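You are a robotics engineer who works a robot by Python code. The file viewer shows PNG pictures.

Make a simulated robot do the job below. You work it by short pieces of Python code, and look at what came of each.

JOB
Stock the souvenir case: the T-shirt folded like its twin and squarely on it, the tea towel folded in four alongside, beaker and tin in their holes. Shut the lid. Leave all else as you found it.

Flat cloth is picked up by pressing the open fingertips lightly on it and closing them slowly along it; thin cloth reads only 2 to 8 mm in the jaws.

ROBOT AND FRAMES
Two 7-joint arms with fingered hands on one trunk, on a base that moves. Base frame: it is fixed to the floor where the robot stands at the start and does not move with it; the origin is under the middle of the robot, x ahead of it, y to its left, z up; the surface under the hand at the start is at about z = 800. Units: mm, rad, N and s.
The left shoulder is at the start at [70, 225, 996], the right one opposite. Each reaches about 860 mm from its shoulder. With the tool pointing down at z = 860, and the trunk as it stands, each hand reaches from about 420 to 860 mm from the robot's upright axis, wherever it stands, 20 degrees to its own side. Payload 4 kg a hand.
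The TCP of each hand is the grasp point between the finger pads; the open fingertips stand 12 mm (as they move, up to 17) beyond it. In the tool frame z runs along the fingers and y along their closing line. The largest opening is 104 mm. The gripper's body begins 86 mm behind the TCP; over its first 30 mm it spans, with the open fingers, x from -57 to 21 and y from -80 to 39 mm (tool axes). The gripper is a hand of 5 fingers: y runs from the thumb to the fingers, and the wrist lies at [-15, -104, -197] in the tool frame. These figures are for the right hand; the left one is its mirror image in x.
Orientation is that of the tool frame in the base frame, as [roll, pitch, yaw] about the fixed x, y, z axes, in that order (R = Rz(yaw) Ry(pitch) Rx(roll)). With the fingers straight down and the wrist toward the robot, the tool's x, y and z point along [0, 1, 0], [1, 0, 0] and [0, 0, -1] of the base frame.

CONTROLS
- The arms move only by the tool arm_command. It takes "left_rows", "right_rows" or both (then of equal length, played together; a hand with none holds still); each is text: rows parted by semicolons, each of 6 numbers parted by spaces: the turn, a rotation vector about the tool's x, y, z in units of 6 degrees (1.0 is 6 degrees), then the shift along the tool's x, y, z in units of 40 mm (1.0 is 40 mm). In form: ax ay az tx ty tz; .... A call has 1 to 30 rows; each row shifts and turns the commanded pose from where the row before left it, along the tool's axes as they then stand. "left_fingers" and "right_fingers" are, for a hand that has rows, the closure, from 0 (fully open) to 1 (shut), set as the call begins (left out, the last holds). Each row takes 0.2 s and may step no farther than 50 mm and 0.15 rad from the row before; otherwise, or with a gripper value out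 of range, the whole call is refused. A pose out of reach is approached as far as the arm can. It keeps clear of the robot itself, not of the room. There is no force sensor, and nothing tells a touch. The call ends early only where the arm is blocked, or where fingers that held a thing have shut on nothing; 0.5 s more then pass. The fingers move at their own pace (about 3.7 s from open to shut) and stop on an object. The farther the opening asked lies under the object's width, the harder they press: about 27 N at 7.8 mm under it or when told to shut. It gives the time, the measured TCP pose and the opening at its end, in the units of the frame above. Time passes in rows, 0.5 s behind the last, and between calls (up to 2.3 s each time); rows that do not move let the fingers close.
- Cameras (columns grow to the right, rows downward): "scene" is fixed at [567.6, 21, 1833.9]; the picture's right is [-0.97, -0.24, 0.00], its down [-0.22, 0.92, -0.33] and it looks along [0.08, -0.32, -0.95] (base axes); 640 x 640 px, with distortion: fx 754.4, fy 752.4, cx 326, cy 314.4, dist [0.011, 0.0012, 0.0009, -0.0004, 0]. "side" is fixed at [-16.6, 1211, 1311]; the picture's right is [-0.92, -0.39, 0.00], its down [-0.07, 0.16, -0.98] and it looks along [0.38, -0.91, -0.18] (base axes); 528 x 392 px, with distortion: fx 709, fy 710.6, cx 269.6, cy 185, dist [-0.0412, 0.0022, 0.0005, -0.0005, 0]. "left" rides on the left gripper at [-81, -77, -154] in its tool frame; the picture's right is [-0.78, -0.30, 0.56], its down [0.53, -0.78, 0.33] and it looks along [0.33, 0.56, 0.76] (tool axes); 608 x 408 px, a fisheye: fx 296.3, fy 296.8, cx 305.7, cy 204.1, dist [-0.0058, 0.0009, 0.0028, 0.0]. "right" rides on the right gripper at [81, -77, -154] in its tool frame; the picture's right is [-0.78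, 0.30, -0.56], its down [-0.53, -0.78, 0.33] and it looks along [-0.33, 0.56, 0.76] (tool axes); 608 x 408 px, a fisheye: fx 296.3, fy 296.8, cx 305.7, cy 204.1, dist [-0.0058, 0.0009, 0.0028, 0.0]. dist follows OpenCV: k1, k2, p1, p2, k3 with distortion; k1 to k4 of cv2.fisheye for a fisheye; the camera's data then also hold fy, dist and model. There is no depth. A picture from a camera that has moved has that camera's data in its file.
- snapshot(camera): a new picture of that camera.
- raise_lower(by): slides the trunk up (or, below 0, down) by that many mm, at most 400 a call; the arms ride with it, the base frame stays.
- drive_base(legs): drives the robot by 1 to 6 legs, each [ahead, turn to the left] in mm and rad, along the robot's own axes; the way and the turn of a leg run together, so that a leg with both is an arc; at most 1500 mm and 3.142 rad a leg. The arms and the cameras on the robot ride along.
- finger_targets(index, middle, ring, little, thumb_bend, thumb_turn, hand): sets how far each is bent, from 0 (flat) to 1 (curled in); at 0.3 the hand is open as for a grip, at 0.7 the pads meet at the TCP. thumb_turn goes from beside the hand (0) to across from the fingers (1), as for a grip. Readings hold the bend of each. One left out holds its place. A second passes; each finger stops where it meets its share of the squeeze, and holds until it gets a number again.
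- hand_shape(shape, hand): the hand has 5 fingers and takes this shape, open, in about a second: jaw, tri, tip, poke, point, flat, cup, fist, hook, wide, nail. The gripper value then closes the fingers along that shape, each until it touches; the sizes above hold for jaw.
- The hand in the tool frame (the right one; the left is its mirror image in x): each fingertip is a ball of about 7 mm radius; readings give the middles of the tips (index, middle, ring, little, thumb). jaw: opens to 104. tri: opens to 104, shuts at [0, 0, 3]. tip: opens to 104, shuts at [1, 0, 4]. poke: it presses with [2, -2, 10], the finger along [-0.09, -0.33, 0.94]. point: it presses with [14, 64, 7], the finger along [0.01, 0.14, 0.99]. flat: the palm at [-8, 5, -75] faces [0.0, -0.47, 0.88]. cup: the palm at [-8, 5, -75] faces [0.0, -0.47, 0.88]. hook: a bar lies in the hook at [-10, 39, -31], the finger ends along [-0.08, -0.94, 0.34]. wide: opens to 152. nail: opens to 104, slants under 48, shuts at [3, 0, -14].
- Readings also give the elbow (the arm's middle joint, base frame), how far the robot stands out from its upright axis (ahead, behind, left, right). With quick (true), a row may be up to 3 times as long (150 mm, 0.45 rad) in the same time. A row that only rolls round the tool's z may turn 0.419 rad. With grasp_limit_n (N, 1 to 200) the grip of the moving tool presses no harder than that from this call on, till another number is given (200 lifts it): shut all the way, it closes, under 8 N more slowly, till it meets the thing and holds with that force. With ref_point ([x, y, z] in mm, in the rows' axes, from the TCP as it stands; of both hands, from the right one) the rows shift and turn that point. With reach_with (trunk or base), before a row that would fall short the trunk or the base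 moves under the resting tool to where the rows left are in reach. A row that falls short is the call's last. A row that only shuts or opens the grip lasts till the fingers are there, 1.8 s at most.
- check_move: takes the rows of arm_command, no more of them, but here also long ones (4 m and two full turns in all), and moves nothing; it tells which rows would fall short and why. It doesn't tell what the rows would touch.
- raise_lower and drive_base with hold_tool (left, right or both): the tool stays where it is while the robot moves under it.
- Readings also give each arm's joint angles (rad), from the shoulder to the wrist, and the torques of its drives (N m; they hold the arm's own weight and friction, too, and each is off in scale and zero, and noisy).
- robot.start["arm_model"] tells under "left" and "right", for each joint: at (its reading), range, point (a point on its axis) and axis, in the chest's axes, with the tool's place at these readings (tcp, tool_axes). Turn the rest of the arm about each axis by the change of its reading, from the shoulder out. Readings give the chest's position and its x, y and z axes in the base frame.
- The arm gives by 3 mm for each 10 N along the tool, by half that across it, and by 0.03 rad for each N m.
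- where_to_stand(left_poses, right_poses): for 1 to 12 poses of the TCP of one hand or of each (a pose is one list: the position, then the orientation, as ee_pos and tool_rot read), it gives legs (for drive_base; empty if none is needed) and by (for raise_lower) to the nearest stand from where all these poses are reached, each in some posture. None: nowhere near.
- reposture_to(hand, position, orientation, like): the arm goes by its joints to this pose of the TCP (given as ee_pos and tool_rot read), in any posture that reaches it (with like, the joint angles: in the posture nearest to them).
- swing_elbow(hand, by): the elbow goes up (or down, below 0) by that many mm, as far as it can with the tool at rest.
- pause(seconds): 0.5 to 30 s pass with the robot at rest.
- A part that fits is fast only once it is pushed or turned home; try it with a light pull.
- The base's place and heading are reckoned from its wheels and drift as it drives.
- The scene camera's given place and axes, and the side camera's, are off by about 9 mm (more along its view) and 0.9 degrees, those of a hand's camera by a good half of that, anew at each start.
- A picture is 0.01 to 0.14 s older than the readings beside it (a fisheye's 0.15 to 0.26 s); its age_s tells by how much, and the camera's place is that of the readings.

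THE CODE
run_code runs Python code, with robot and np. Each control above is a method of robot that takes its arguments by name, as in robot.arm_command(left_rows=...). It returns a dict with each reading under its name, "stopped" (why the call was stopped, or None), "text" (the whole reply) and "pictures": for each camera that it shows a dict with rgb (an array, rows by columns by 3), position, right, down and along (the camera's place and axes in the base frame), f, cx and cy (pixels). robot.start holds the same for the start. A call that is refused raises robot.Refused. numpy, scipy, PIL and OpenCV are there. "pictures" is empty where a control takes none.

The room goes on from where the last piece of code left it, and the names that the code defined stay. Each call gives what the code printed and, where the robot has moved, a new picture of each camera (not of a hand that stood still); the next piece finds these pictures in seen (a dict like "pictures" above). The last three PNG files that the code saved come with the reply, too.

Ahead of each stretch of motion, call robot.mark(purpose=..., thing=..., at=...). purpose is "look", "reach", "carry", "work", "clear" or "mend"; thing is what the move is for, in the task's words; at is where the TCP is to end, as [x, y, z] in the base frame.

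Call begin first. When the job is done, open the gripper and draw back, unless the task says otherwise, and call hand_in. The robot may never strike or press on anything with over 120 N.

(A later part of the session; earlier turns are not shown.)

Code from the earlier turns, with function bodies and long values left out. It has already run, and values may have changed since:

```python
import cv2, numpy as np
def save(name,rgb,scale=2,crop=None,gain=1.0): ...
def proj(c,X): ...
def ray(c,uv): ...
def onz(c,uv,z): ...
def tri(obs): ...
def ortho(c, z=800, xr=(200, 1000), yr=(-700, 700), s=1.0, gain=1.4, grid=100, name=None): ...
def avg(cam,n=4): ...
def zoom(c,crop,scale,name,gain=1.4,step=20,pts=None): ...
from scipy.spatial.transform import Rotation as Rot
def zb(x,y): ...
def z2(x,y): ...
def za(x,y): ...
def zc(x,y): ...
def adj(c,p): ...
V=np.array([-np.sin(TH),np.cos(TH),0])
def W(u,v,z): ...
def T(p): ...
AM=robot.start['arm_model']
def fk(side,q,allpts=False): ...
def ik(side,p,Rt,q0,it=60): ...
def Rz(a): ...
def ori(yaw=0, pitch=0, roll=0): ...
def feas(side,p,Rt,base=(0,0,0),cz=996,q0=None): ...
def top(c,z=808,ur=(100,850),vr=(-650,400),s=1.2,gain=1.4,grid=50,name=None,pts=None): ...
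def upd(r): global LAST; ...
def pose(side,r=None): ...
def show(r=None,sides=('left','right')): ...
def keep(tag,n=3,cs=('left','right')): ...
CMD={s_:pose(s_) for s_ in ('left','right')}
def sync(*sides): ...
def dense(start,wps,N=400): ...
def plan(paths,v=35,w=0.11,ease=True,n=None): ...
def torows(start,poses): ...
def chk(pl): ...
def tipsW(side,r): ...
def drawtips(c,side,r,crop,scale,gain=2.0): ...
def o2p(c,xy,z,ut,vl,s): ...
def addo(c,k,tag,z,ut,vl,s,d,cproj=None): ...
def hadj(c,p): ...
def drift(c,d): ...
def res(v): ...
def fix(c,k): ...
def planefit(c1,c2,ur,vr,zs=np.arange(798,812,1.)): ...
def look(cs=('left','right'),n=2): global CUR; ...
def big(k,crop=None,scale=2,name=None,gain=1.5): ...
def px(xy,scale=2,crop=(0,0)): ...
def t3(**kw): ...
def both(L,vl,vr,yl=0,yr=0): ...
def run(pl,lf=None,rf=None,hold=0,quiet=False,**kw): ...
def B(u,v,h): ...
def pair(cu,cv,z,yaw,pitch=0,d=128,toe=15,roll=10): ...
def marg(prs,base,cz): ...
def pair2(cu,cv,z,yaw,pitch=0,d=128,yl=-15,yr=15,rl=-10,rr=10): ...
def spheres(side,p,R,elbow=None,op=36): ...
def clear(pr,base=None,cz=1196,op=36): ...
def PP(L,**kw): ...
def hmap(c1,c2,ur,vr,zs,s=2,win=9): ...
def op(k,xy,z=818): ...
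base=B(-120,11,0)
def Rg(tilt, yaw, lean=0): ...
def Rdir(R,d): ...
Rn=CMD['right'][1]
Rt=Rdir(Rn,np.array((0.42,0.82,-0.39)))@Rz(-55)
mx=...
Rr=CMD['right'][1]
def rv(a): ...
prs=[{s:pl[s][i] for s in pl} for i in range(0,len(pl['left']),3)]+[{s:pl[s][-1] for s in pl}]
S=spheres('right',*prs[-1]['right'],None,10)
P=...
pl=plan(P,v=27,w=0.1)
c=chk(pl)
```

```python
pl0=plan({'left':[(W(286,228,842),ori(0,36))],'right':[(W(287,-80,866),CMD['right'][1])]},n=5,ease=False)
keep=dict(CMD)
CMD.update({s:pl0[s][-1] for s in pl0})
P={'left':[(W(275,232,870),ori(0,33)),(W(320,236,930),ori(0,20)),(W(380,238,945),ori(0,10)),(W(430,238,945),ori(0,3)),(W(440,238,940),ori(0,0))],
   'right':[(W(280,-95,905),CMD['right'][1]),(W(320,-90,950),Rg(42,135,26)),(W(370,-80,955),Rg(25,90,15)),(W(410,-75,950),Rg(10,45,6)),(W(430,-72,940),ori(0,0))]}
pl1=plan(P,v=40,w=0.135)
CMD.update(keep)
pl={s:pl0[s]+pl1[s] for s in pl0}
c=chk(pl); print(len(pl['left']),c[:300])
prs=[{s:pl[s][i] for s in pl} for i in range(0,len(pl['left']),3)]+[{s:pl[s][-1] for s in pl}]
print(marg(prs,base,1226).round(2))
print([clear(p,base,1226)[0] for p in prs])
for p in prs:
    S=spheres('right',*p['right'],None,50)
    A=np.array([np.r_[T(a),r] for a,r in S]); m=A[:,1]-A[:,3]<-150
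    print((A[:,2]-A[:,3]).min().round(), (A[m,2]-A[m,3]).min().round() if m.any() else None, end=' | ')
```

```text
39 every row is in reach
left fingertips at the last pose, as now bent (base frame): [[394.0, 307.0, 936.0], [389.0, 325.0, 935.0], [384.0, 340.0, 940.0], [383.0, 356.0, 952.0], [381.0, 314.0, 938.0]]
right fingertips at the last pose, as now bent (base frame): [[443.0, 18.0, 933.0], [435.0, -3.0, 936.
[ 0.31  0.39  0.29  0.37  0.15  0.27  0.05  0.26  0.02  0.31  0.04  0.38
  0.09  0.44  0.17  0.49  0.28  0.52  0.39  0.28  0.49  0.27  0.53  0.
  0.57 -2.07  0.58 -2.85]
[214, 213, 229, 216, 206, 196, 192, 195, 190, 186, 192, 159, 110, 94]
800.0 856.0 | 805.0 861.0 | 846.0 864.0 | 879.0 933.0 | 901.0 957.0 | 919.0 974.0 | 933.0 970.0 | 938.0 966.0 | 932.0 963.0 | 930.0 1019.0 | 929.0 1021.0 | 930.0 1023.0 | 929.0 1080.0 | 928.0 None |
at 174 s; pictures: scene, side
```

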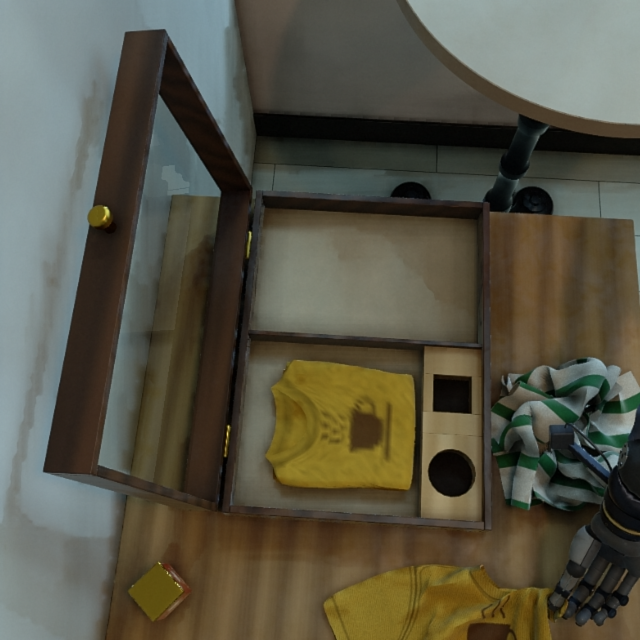

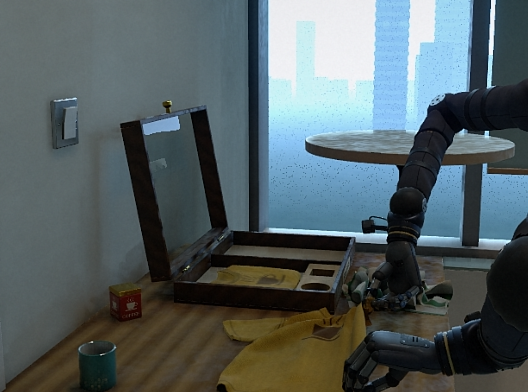

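```python
print(np.round(AM['right']['range'],2))
q=LAST['right_joint angles']
for p in prs:
    q,e,m,pts=feas('right',*p['right'],base,1226,q); print(T(p['right'][0]).round(),np.round(q,2),round(e,1),round(m,2))
```

```text
[[-1.15  2.97]
 [-0.4   2.57]
 [-2.57  2.57]
 [ 0.03  2.51]
 [-2.86  2.86]
 [-2.01  2.01]
 [-3.    3.  ]]
[289. -80. 860.] [ 1.09  1.03 -1.75  2.12 -1.93  0.59  0.25] 0.0 0.39
[288. -80. 864.] [ 0.97  1.04 -1.6   2.14 -1.93  0.67  0.22] 0.0 0.37
[280. -95. 905.] [ 0.97  1.14 -1.49  2.24 -1.85  0.75  0.2 ] 0.0 0.27
[286. -94. 929.] [ 0.98  1.13 -1.39  2.25 -1.69  0.82  0.5 ] 0.0 0.26
[299. -93. 942.] [ 0.99  1.09 -1.32  2.2  -1.56  0.85  0.8 ] 0.0 0.31
[315. -91. 949.] [ 1.    1.05 -1.27  2.13 -1.46  0.85  1.1 ] 0.0 0.38
[333. -88. 952.] [ 0.99  1.03 -1.25  2.08 -1.42  0.78  1.41] 0.0 0.44
[353. -83. 954.] [ 0.99  1.   -1.25  2.02 -1.44  0.7   1.76] 0.0 0.49
[373. -80. 955.] [ 1.01  0.97 -1.26  1.99 -1.57  0.61  2.22] 0.0 0.52
[392. -77. 953.] [ 0.65  0.77 -0.77  2.01 -2.02  0.92  2.72] 0.0 0.28
[407. -75. 951.] [ 0.37  0.18 -0.22  2.   -2.5   1.49  2.73] 0.0 0.27
[419. -74. 947.] [ 0.37  0.03 -0.24  2.   -2.86  1.58  3.  ] 2.0 0.0
[428. -72. 942.] [ 0.37 -0.1  -0.27  2.   -2.86  1.66  3.  ] 207.0 0.0
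[430. -72. 940.] [ 0.36 -0.14 -0.28  2.01 -2.86  1.68  3.  ] 285.3 0.0
at 174 s; pictures: none, as the robot has not moved
```

```python
CMD.update({s:pl0[s][-1] for s in pl0})
P={'left':[(W(280,232,868),ori(0,32)),(W(345,236,925),ori(0,17)),(W(440,238,940),ori(0,0))],
   'right':[(W(285,-92,900),CMD['right'][1]),(W(330,-90,950),Rg(50,165,30)),(W(390,-85,975),Rg(40,140,26))]}
pl1=plan(P,v=36,w=0.125)
CMD.update(keep)
pl={s:pl0[s]+pl1[s] for s in pl0}
c=chk(pl); print(len(pl['left']),c[:30])
q=LAST['right_joint angles']
for p in pl['right']:
    q,e,m,pts=feas('right',*p,base,1226,q)
print(np.round(q,2),e,m)
qt,e,m,pts=feas('right',W(430,-72,945),ori(0,0),base,1226,[1.5,0.6,-1.7,2.0,0.8,-0.9,1.0]); print(np.round(qt,2),e,m)
for a in np.linspace(0,1,6):
    pp,RR,pts,ax=fk('right',q*(1-a)+qt*a,True)
    pw=Rz(base[2])@pp+np.array([base[0],base[1],1226]); print(T(pw).round())
prs=[{s:pl[s][i] for s in pl} for i in range(0,len(pl['left']),2)]+[{s:pl[s][-1] for s in pl}]
print(marg(prs,base,1226).round(2))
```

```text
19 every row is in reach
left fin
[ 1.12  0.88 -1.23  1.85 -1.33  1.04  1.07] 5.527951872547507e-13 0.6635502227719317
[ 1.4   0.59 -1.63  1.9   0.75 -1.34  1.43] 4.944126997709066e-13 0.613726289977832
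[390. -85. 975.]
[ 401.    7. 1055.]
[ 445.   37. 1109.]
[ 492.   25. 1094.]
[ 495.  -14. 1021.]
[430. -72. 945.]
[0.31 0.39 0.29 0.38 0.28 0.37 0.15 0.3  0.08 0.26 0.07 0.28 0.13 0.34
 0.25 0.44 0.44 0.58 0.58 0.66 0.58 0.66]
at 174 s; pictures: scene, side
```

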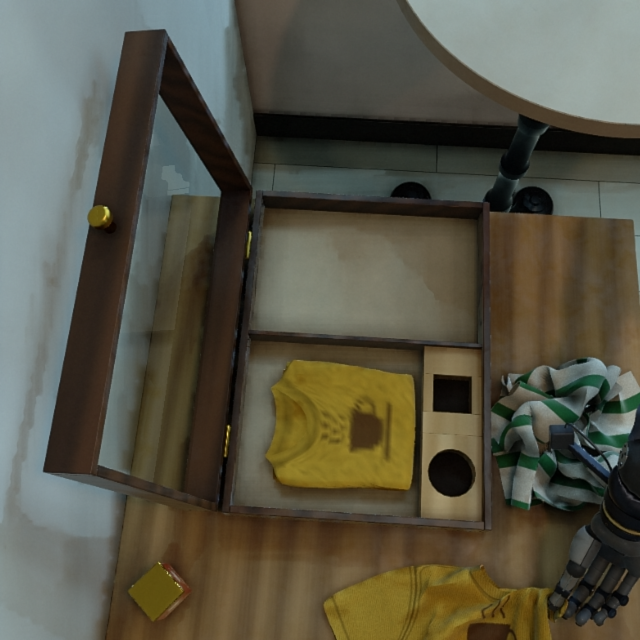

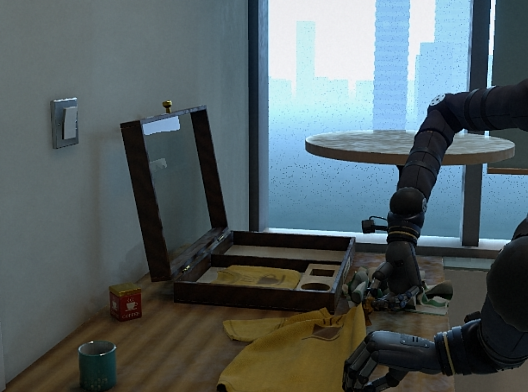

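```python
o=[]
for a in np.linspace(0,1,11):
    pp,RR,pts,ax=fk('right',q*(1-a)+qt*a,True)
    pw=Rz(base[2])@pp+np.array([base[0],base[1],1226])
    o.append(clear({'left':pl['left'][-1],'right':(pw,Rz(base[2])@RR)})[0])
print(o)
if c.startswith('every row'):
    robot.mark(purpose='clear',thing='T-shirt',at=list(map(float,W(440,238,940))))
    r=run(pl,lf=0.5,rf=0.5)
    look(('left','right','side','scene'),2)
    big('left',scale=2,name='l.png'); big('side',scale=2,name='s.png'); big('right',scale=2,name='r.png')
```

```text
[182, 120, 86, 70, 85, 112, 139, 126, 111, 99, 94]
t 178.6 stopped None base [-120.1, -12.5, 0.185] chest [-118.2, -11.4, 1224.7]
left uvz [440.3 237.2 939.8] yaw/pitch/roll [ 0.2  0.3 -0.2] w 51.5 q [1.559, 0.96, -1.838, 1.946, 0.822, -1.028, 1.265]
    tips [[-5.4, 32.9, 3.7], [10.9, 33.4, 3.9], [28.2, 33.5, 0.3], [43.3, 36.0, -12.8], [0.5, -34.6, 3.4]] tq [14.01, -0.12, 6.38, -0.53, -0.63, 0.31, 0.17]
right uvz [389.9 -83.7 974. ] yaw/pitch/roll [143.  -16.4 -44.6] w 52.0 q [1.571, 0.892, -1.81, 1.862, -1.04, 0.756, 0.934]
    tips [[6.3, 33.4, 4.1], [-10.9, 33.0, 4.4], [-28.5, 33.0, -0.4], [-42.0, 35.7, -12.2], [-0.1, -34.0, 3.5]] tq [14.02, 0.19, 7.14, 0.7, 0.59, -0.36, 0.04]
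   err left [ 0.3 -0.8 -0.2] [-0.17 -0.36  0.23]
   err right [-0.1  1.3 -1. ] [ 0.16 -0.45  0.06]
at 179 s; pictures: scene, right, left, side, l.png, s.png, r.png
```

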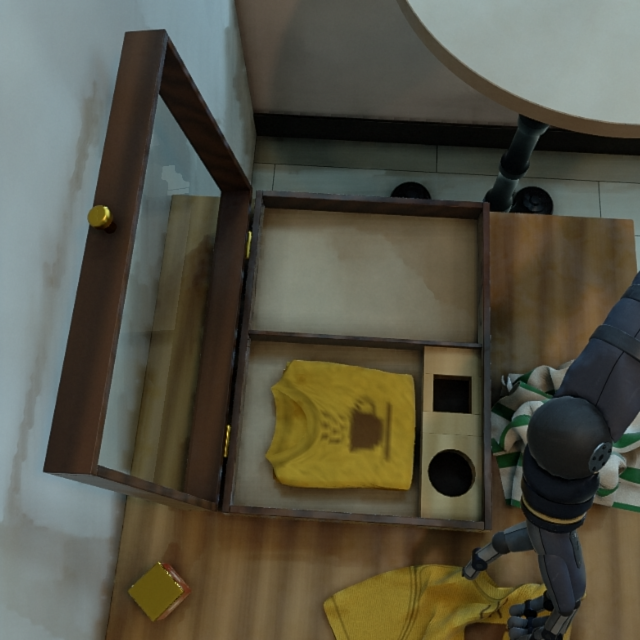

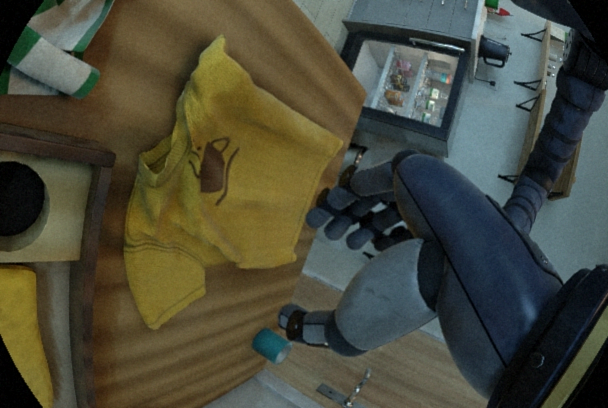

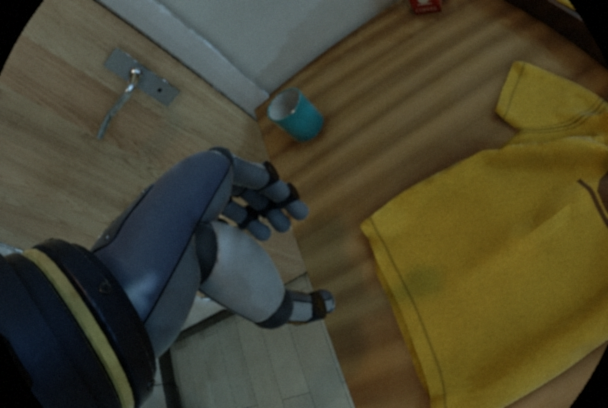

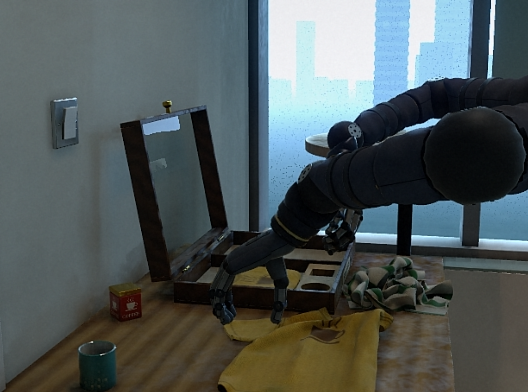

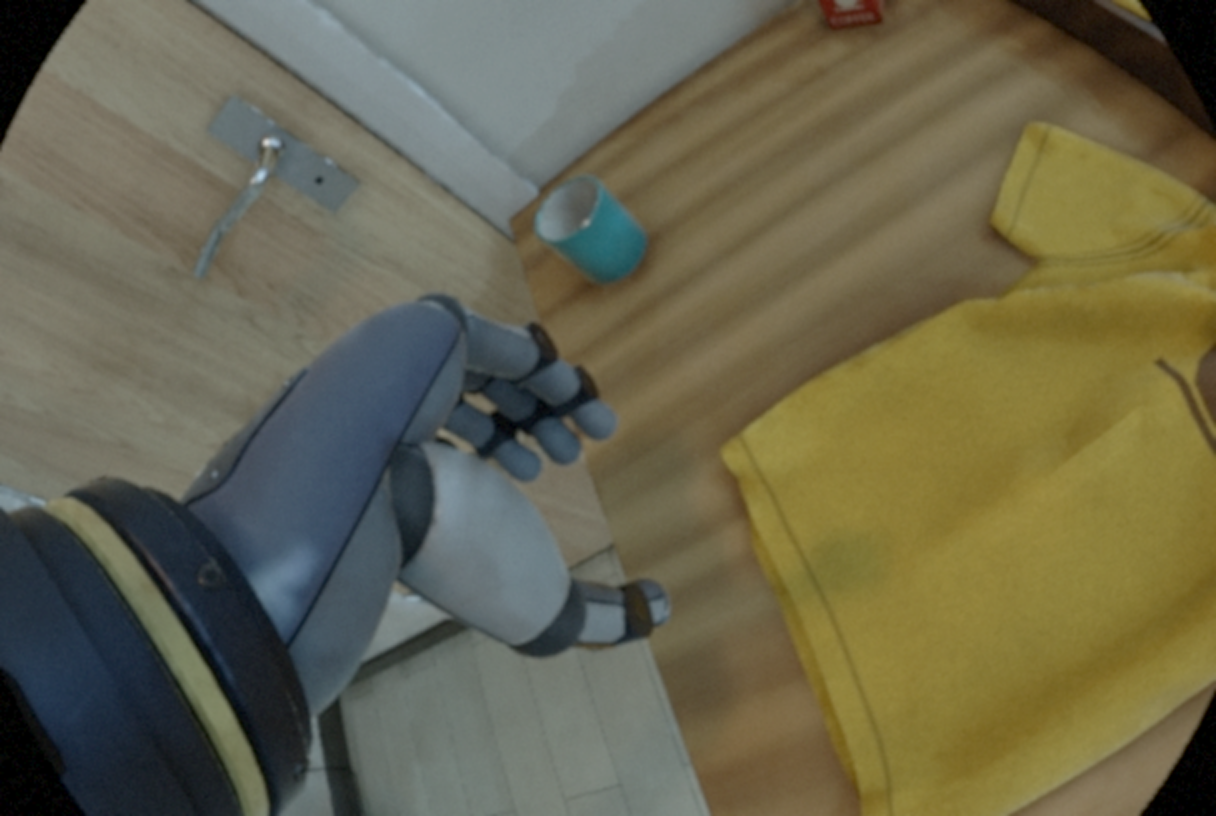

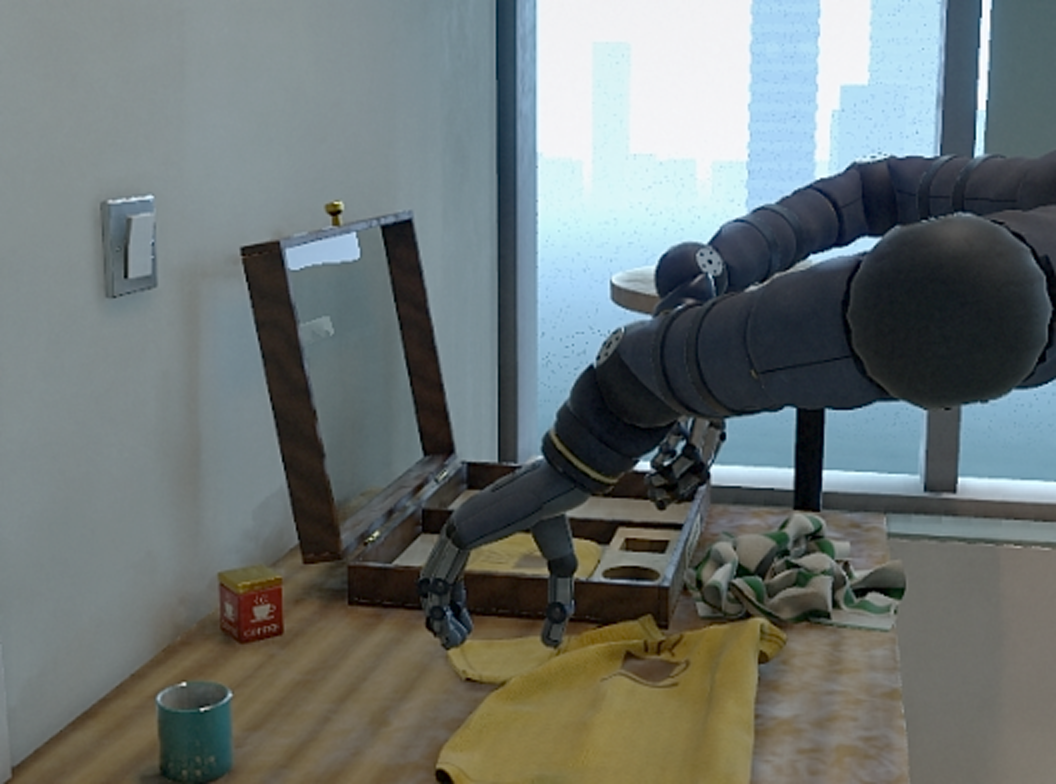

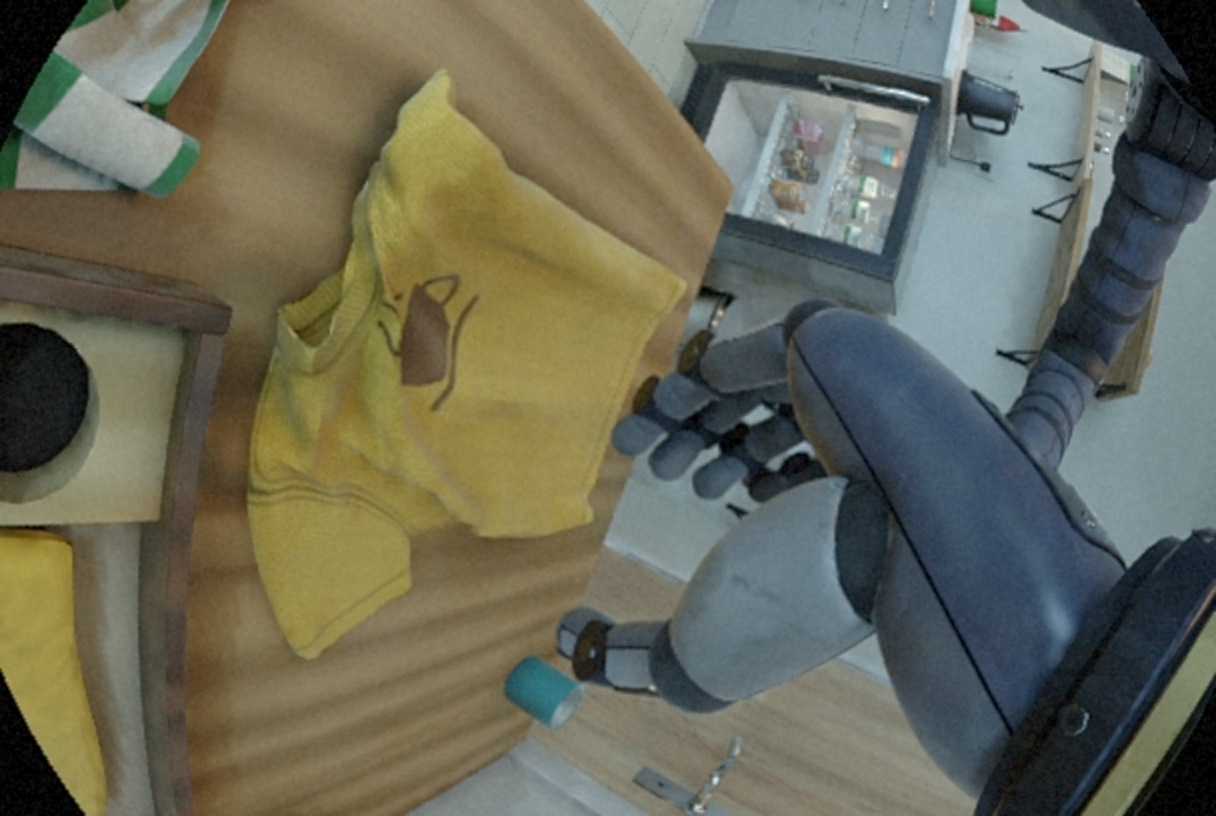

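```python
look(('left','right','side','scene'),3)
KEEP1=dict(CUR)
a=top(CUR['right'],806,(200,660),(-180,300),1.8,name='r.png')
a=top(CUR['left'],806,(200,660),(-180,300),1.8,name='l.png')
a=top(CUR['scene'],806,(200,660),(-180,300),1.8,name='c.png')
```

```text
at 179 s; pictures: r.png, l.png, c.png
```

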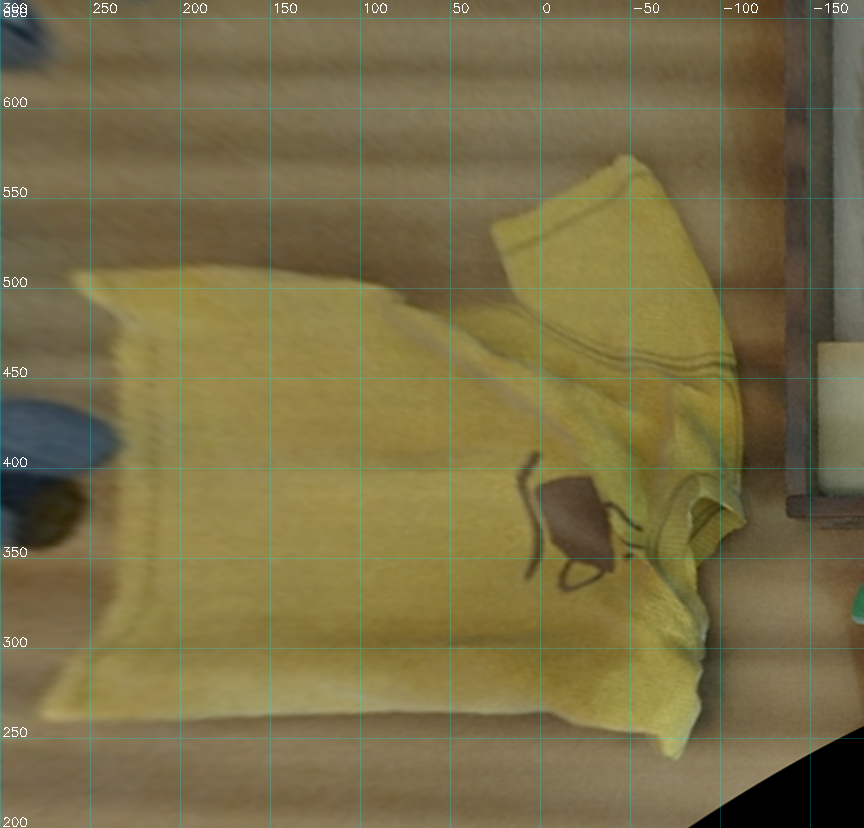

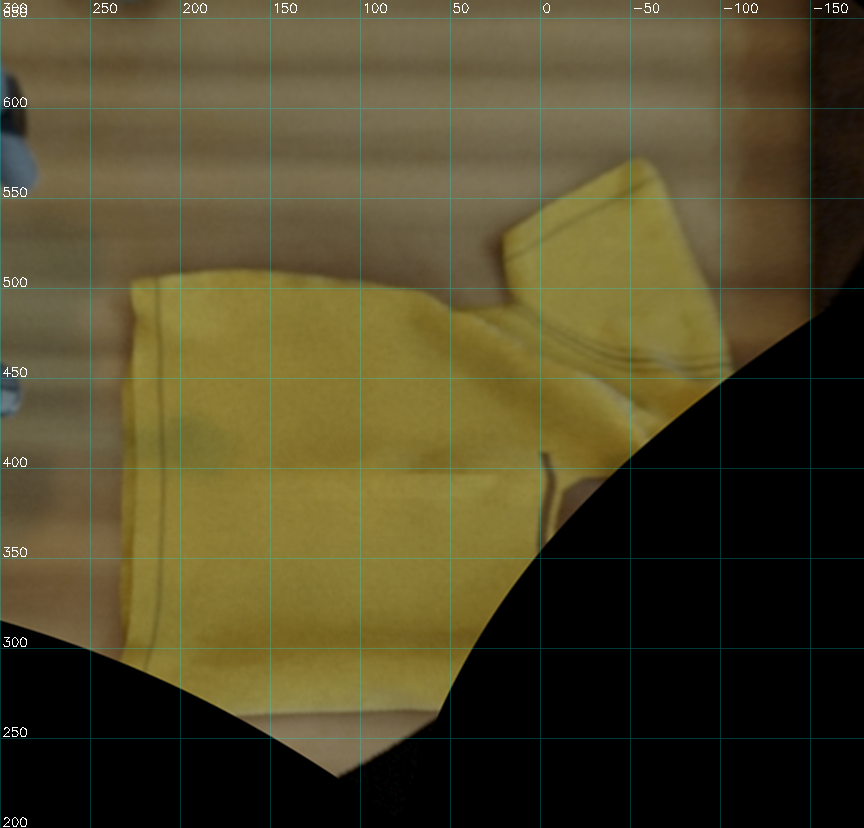

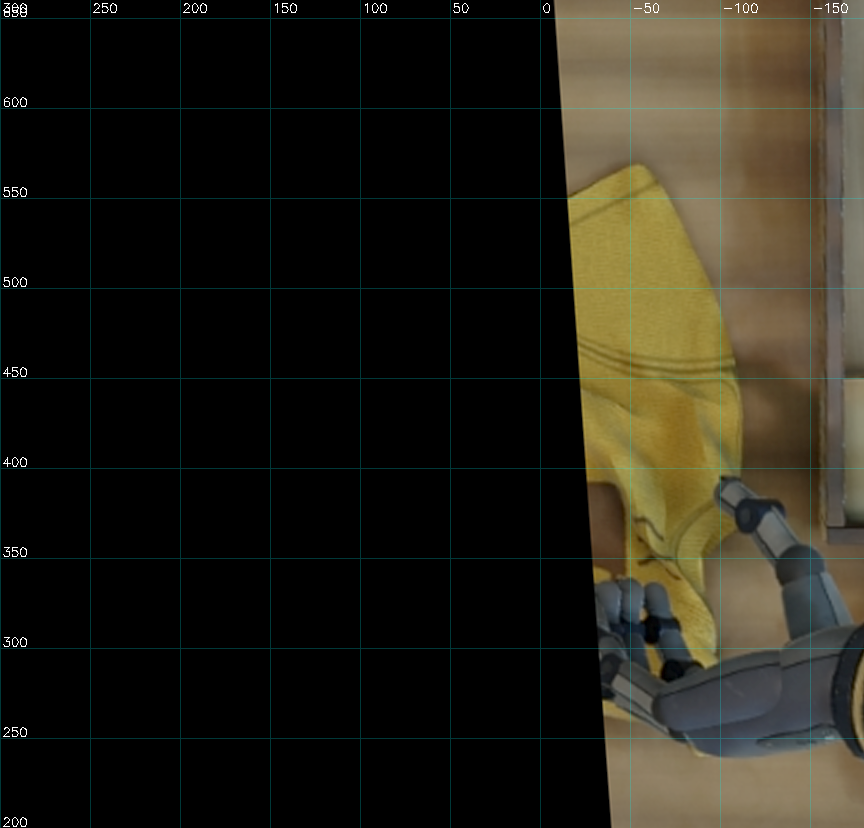

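```python
robot.mark(purpose='reach',thing='T-shirt far shoulder',at=list(map(float,W(416,-88,925))))
Rw=ori(0,0); 
r=upd(robot.reposture_to(hand='right',position=list(map(float,W(416,-88,925))),orientation=list(map(float,Rot.from_matrix(Rw).as_euler('xyz'))),like=[1.45,0.6,-1.68,1.92,0.72,-1.3,1.45]))
sync('right'); show()
look(('left','right','scene'),3)
a=top(CUR['right'],806,(200,660),(-180,300),1.8,name='r.png')
big('right',scale=2,name='r2.png')
```

```text
t 181.8 stopped None base [-120.1, -12.5, 0.185] chest [-118.2, -11.2, 1226.3]
left uvz [440.2 237.6 939.5] yaw/pitch/roll [ 0.2  0.3 -0.2] w 51.5 q [1.555, 0.96, -1.84, 1.946, 0.815, -1.026, 1.269]
    tips [[-5.4, 32.9, 3.7], [10.9, 33.4, 3.9], [28.2, 33.5, 0.3], [43.3, 36.0, -12.8], [0.5, -34.6, 3.4]] tq [14.1, -0.24, 6.54, -0.2, -0.56, 0.19, 0.09]
right uvz [415.8 -88.3 925. ] yaw/pitch/roll [-0.   0.1  0.1] w 52.0 q [1.454, 0.635, -1.766, 1.958, 0.716, -1.272, 1.525]
    tips [[6.3, 33.4, 4.1], [-10.9, 33.0, 4.4], [-28.5, 33.0, -0.4], [-42.0, 35.7, -12.2], [-0.1, -34.0, 3.5]] tq [14.84, -0.63, 6.99, 0.79, -0.71, 0.18, -0.12]
at 182 s; pictures: scene, right, side, r.png, r2.png
```

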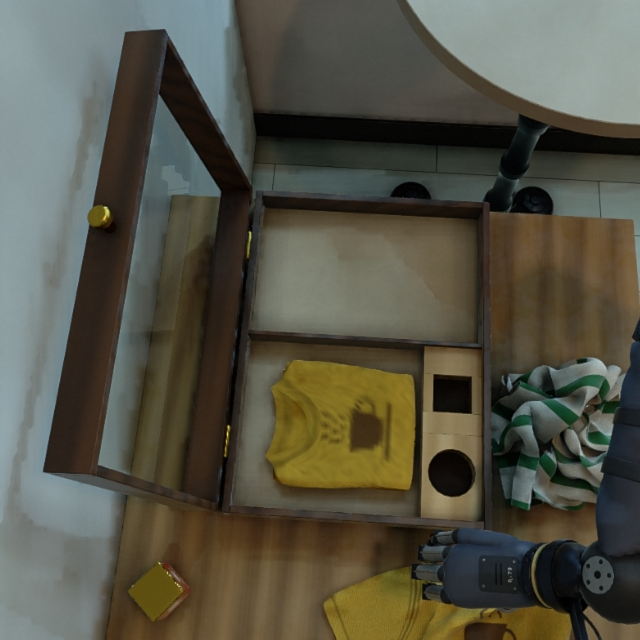

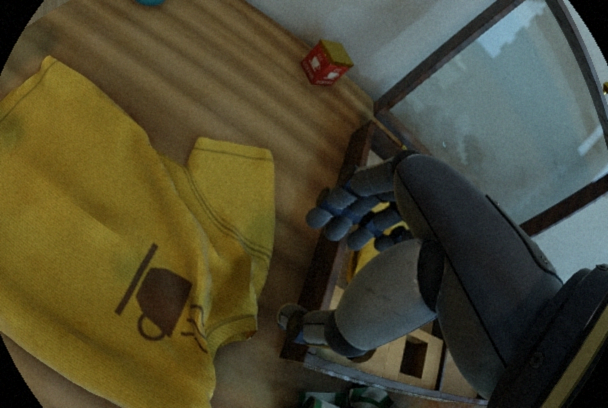

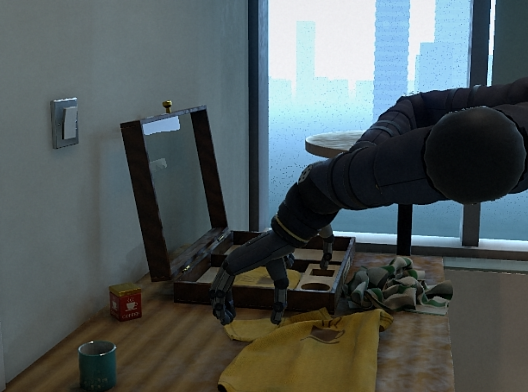

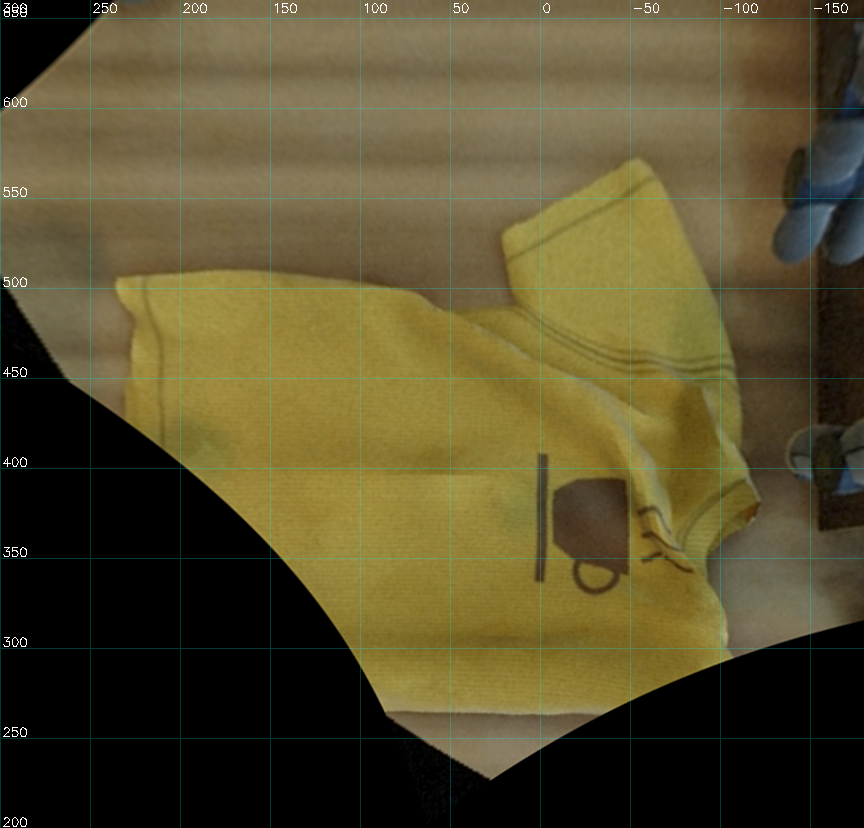

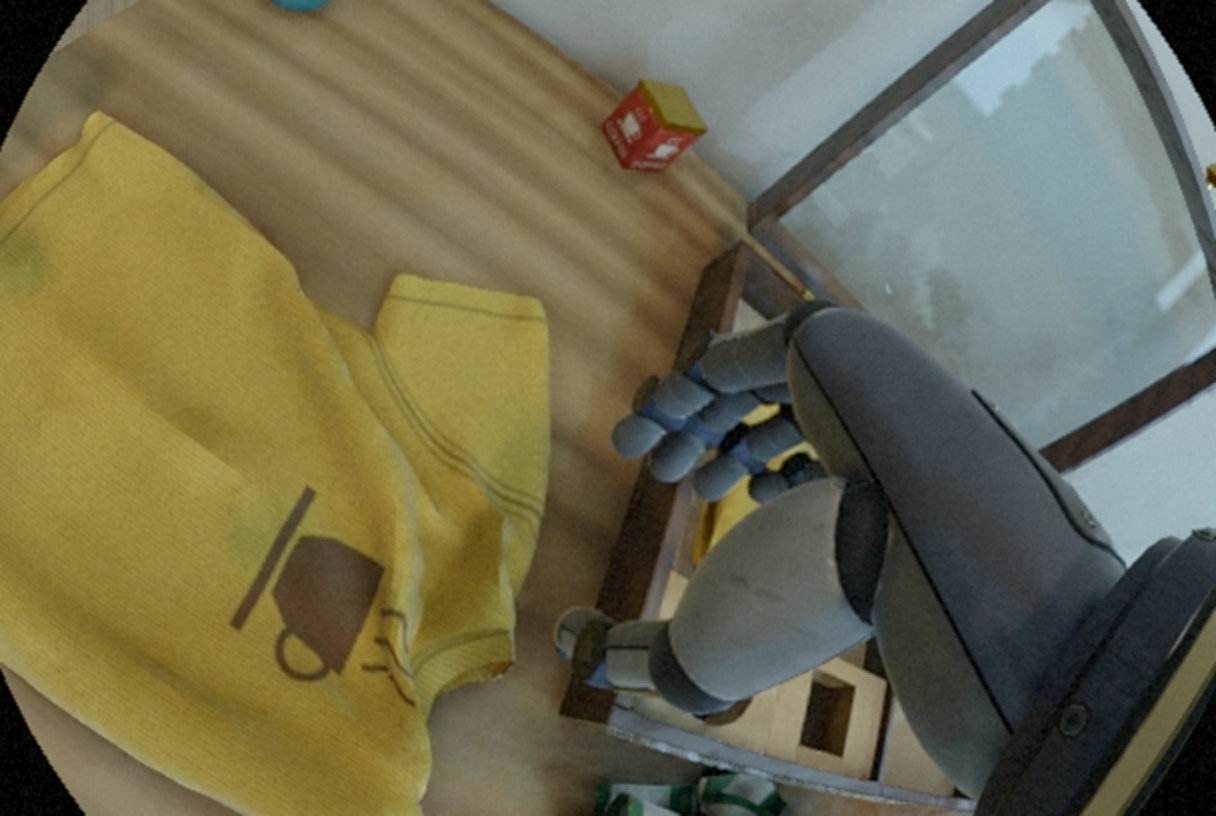

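```python
robot.mark(purpose='reach',thing='T-shirt far fold line',at=list(map(float,W(418,-94,810))))
P={'left':[(W(442,213,850),ori(0,0)),(W(443,211,810),ori(0,0))],'right':[(W(418,-93,848),ori(0,0)),(W(418,-94,810),ori(0,0))]}
pl=plan(P,v=24)
r=run(pl,lf=0.58,rf=0.6)
look(('left','right','scene'),2)
big('left',scale=2,name='l.png'); big('right',scale=2,name='r.png')
```

```text
t 183.9 stopped None base [-120.1, -12.5, 0.185] chest [-120.0, -11.8, 1226.1]
left uvz [443.5 210.1 813. ] yaw/pitch/roll [ 0.2  0.5 -0.2] w 44.0 q [1.285, 0.789, -1.878, 1.738, 0.52, -0.902, 1.47]
    tips [[-5.8, 29.4, 4.4], [10.7, 27.7, 2.9], [27.6, 30.4, -0.3], [42.7, 31.6, -11.6], [0.0, -29.4, 2.1]] tq [12.67, 0.95, 3.82, -0.03, -0.16, 0.05, 0.06]
right uvz [417.9 -93.4 813.5] yaw/pitch/roll [0.1 0.1 0.1] w 42.2 q [1.244, 0.581, -1.843, 1.773, 0.485, -1.115, 1.595]
    tips [[5.1, 27.1, 3.9], [-11.1, 27.9, 3.9], [-28.3, 29.2, 0.6], [-41.8, 30.6, -12.0], [-0.3, -29.1, 2.9]] tq [11.81, 0.57, 4.42, 1.98, 0.02, 0.04, -0.15]
   err left [ 0.5 -0.9  3. ] [-0.08 -0.52  0.17]
   err right [-0.1  0.6  3.5] [ 0.13 -0.07  0.11]
at 184 s; pictures: scene, right, left, side, l.png, r.png
```

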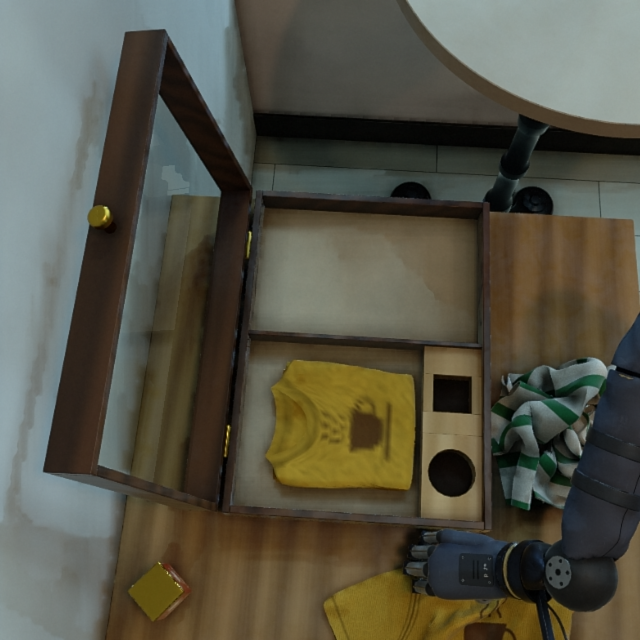

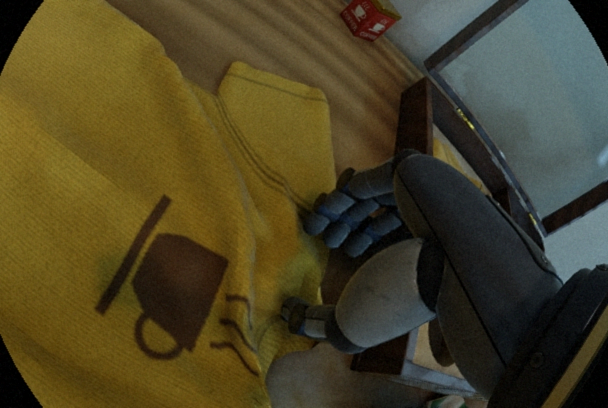

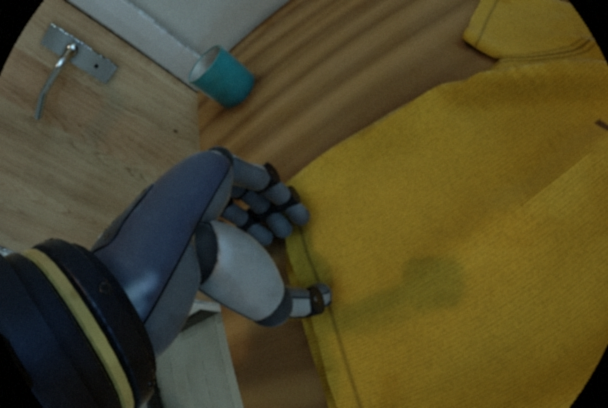

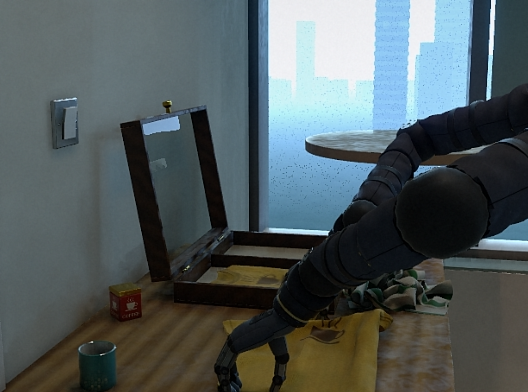

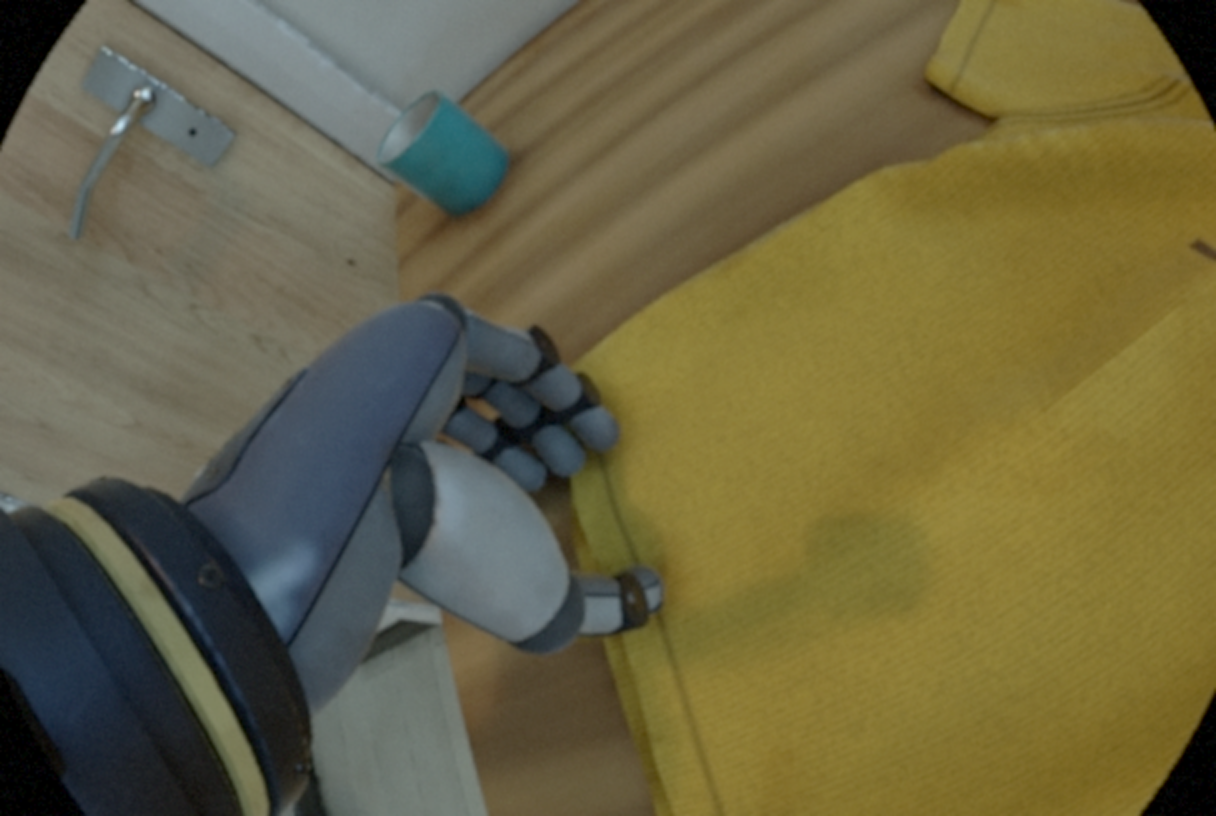

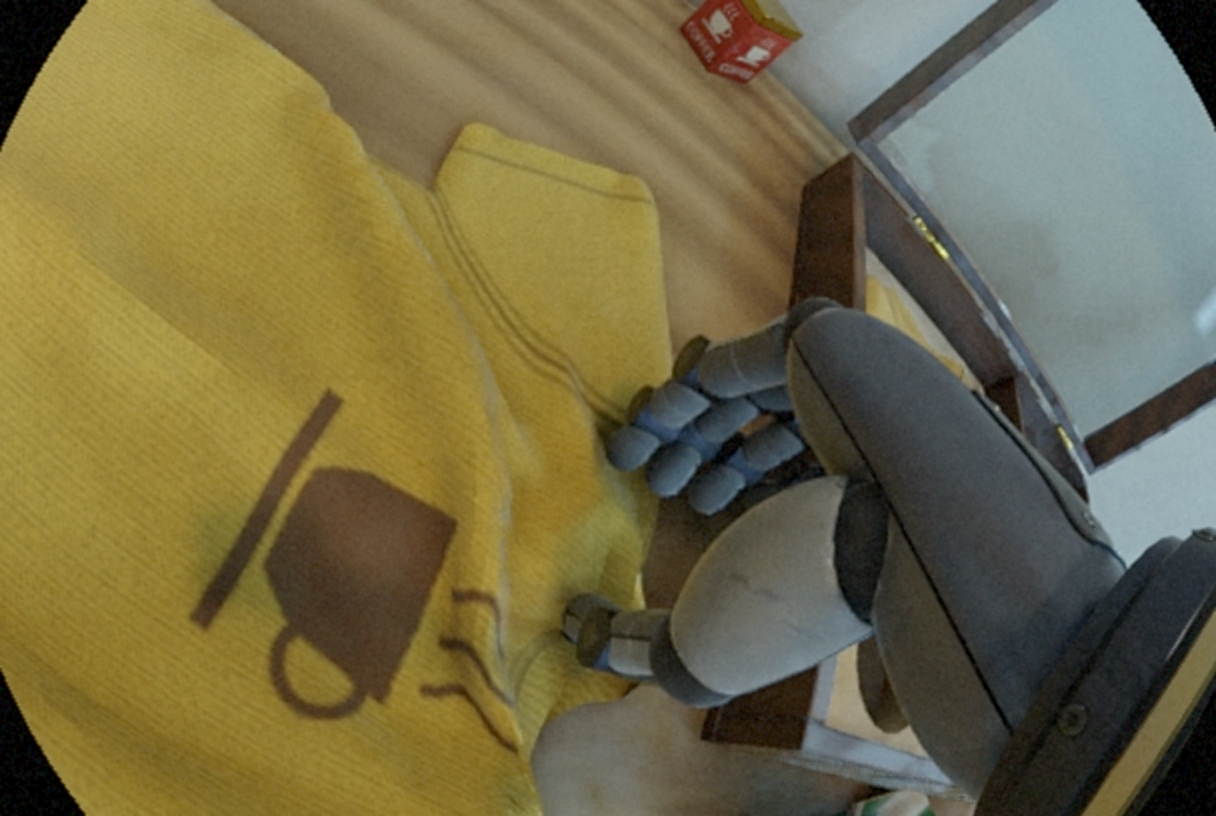

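```python
r=run({s:[CMD[s]]*9 for s in ('left','right')},lf=1.0,rf=1.0,hold=2)
look(('left','right'),2)
big('left',scale=2,name='l.png'); big('right',scale=2,name='r.png')
```

```text
t 188.2 stopped None base [-120.1, -12.5, 0.185] chest [-120.0, -11.7, 1225.8]
left uvz [443.  209.6 813.8] yaw/pitch/roll [ 0.2  0.6 -0.3] w 0.0 q [1.286, 0.791, -1.878, 1.742, 0.518, -0.902, 1.471]
    tips [[-6.6, 5.0, 4.6], [13.4, 3.1, 2.6], [28.4, -1.3, -0.1], [42.8, 1.8, -12.0], [0.5, -9.0, 4.3]] tq [11.57, 1.87, 3.45, 0.45, -0.2, -0.2, 0.11]
right uvz [417.2 -92.6 813.5] yaw/pitch/roll [0.1 0.1 0.2] w 0.0 q [1.244, 0.581, -1.843, 1.775, 0.487, -1.117, 1.595]
    tips [[6.9, 1.1, 4.1], [-13.4, 1.1, 3.9], [-27.3, -0.1, 0.2], [-41.6, 2.1, -12.4], [-1.4, -11.1, 2.3]] tq [12.17, 0.96, 4.75, 0.76, -0.31, -0.19, -0.13]
   err left [ 0.  -1.4  3.8] [-0.17 -0.65  0.17]
   err right [-0.8  1.4  3.5] [ 0.19 -0.06  0.11]
at 188 s; pictures: scene, right, left, side, l.png, r.png
```

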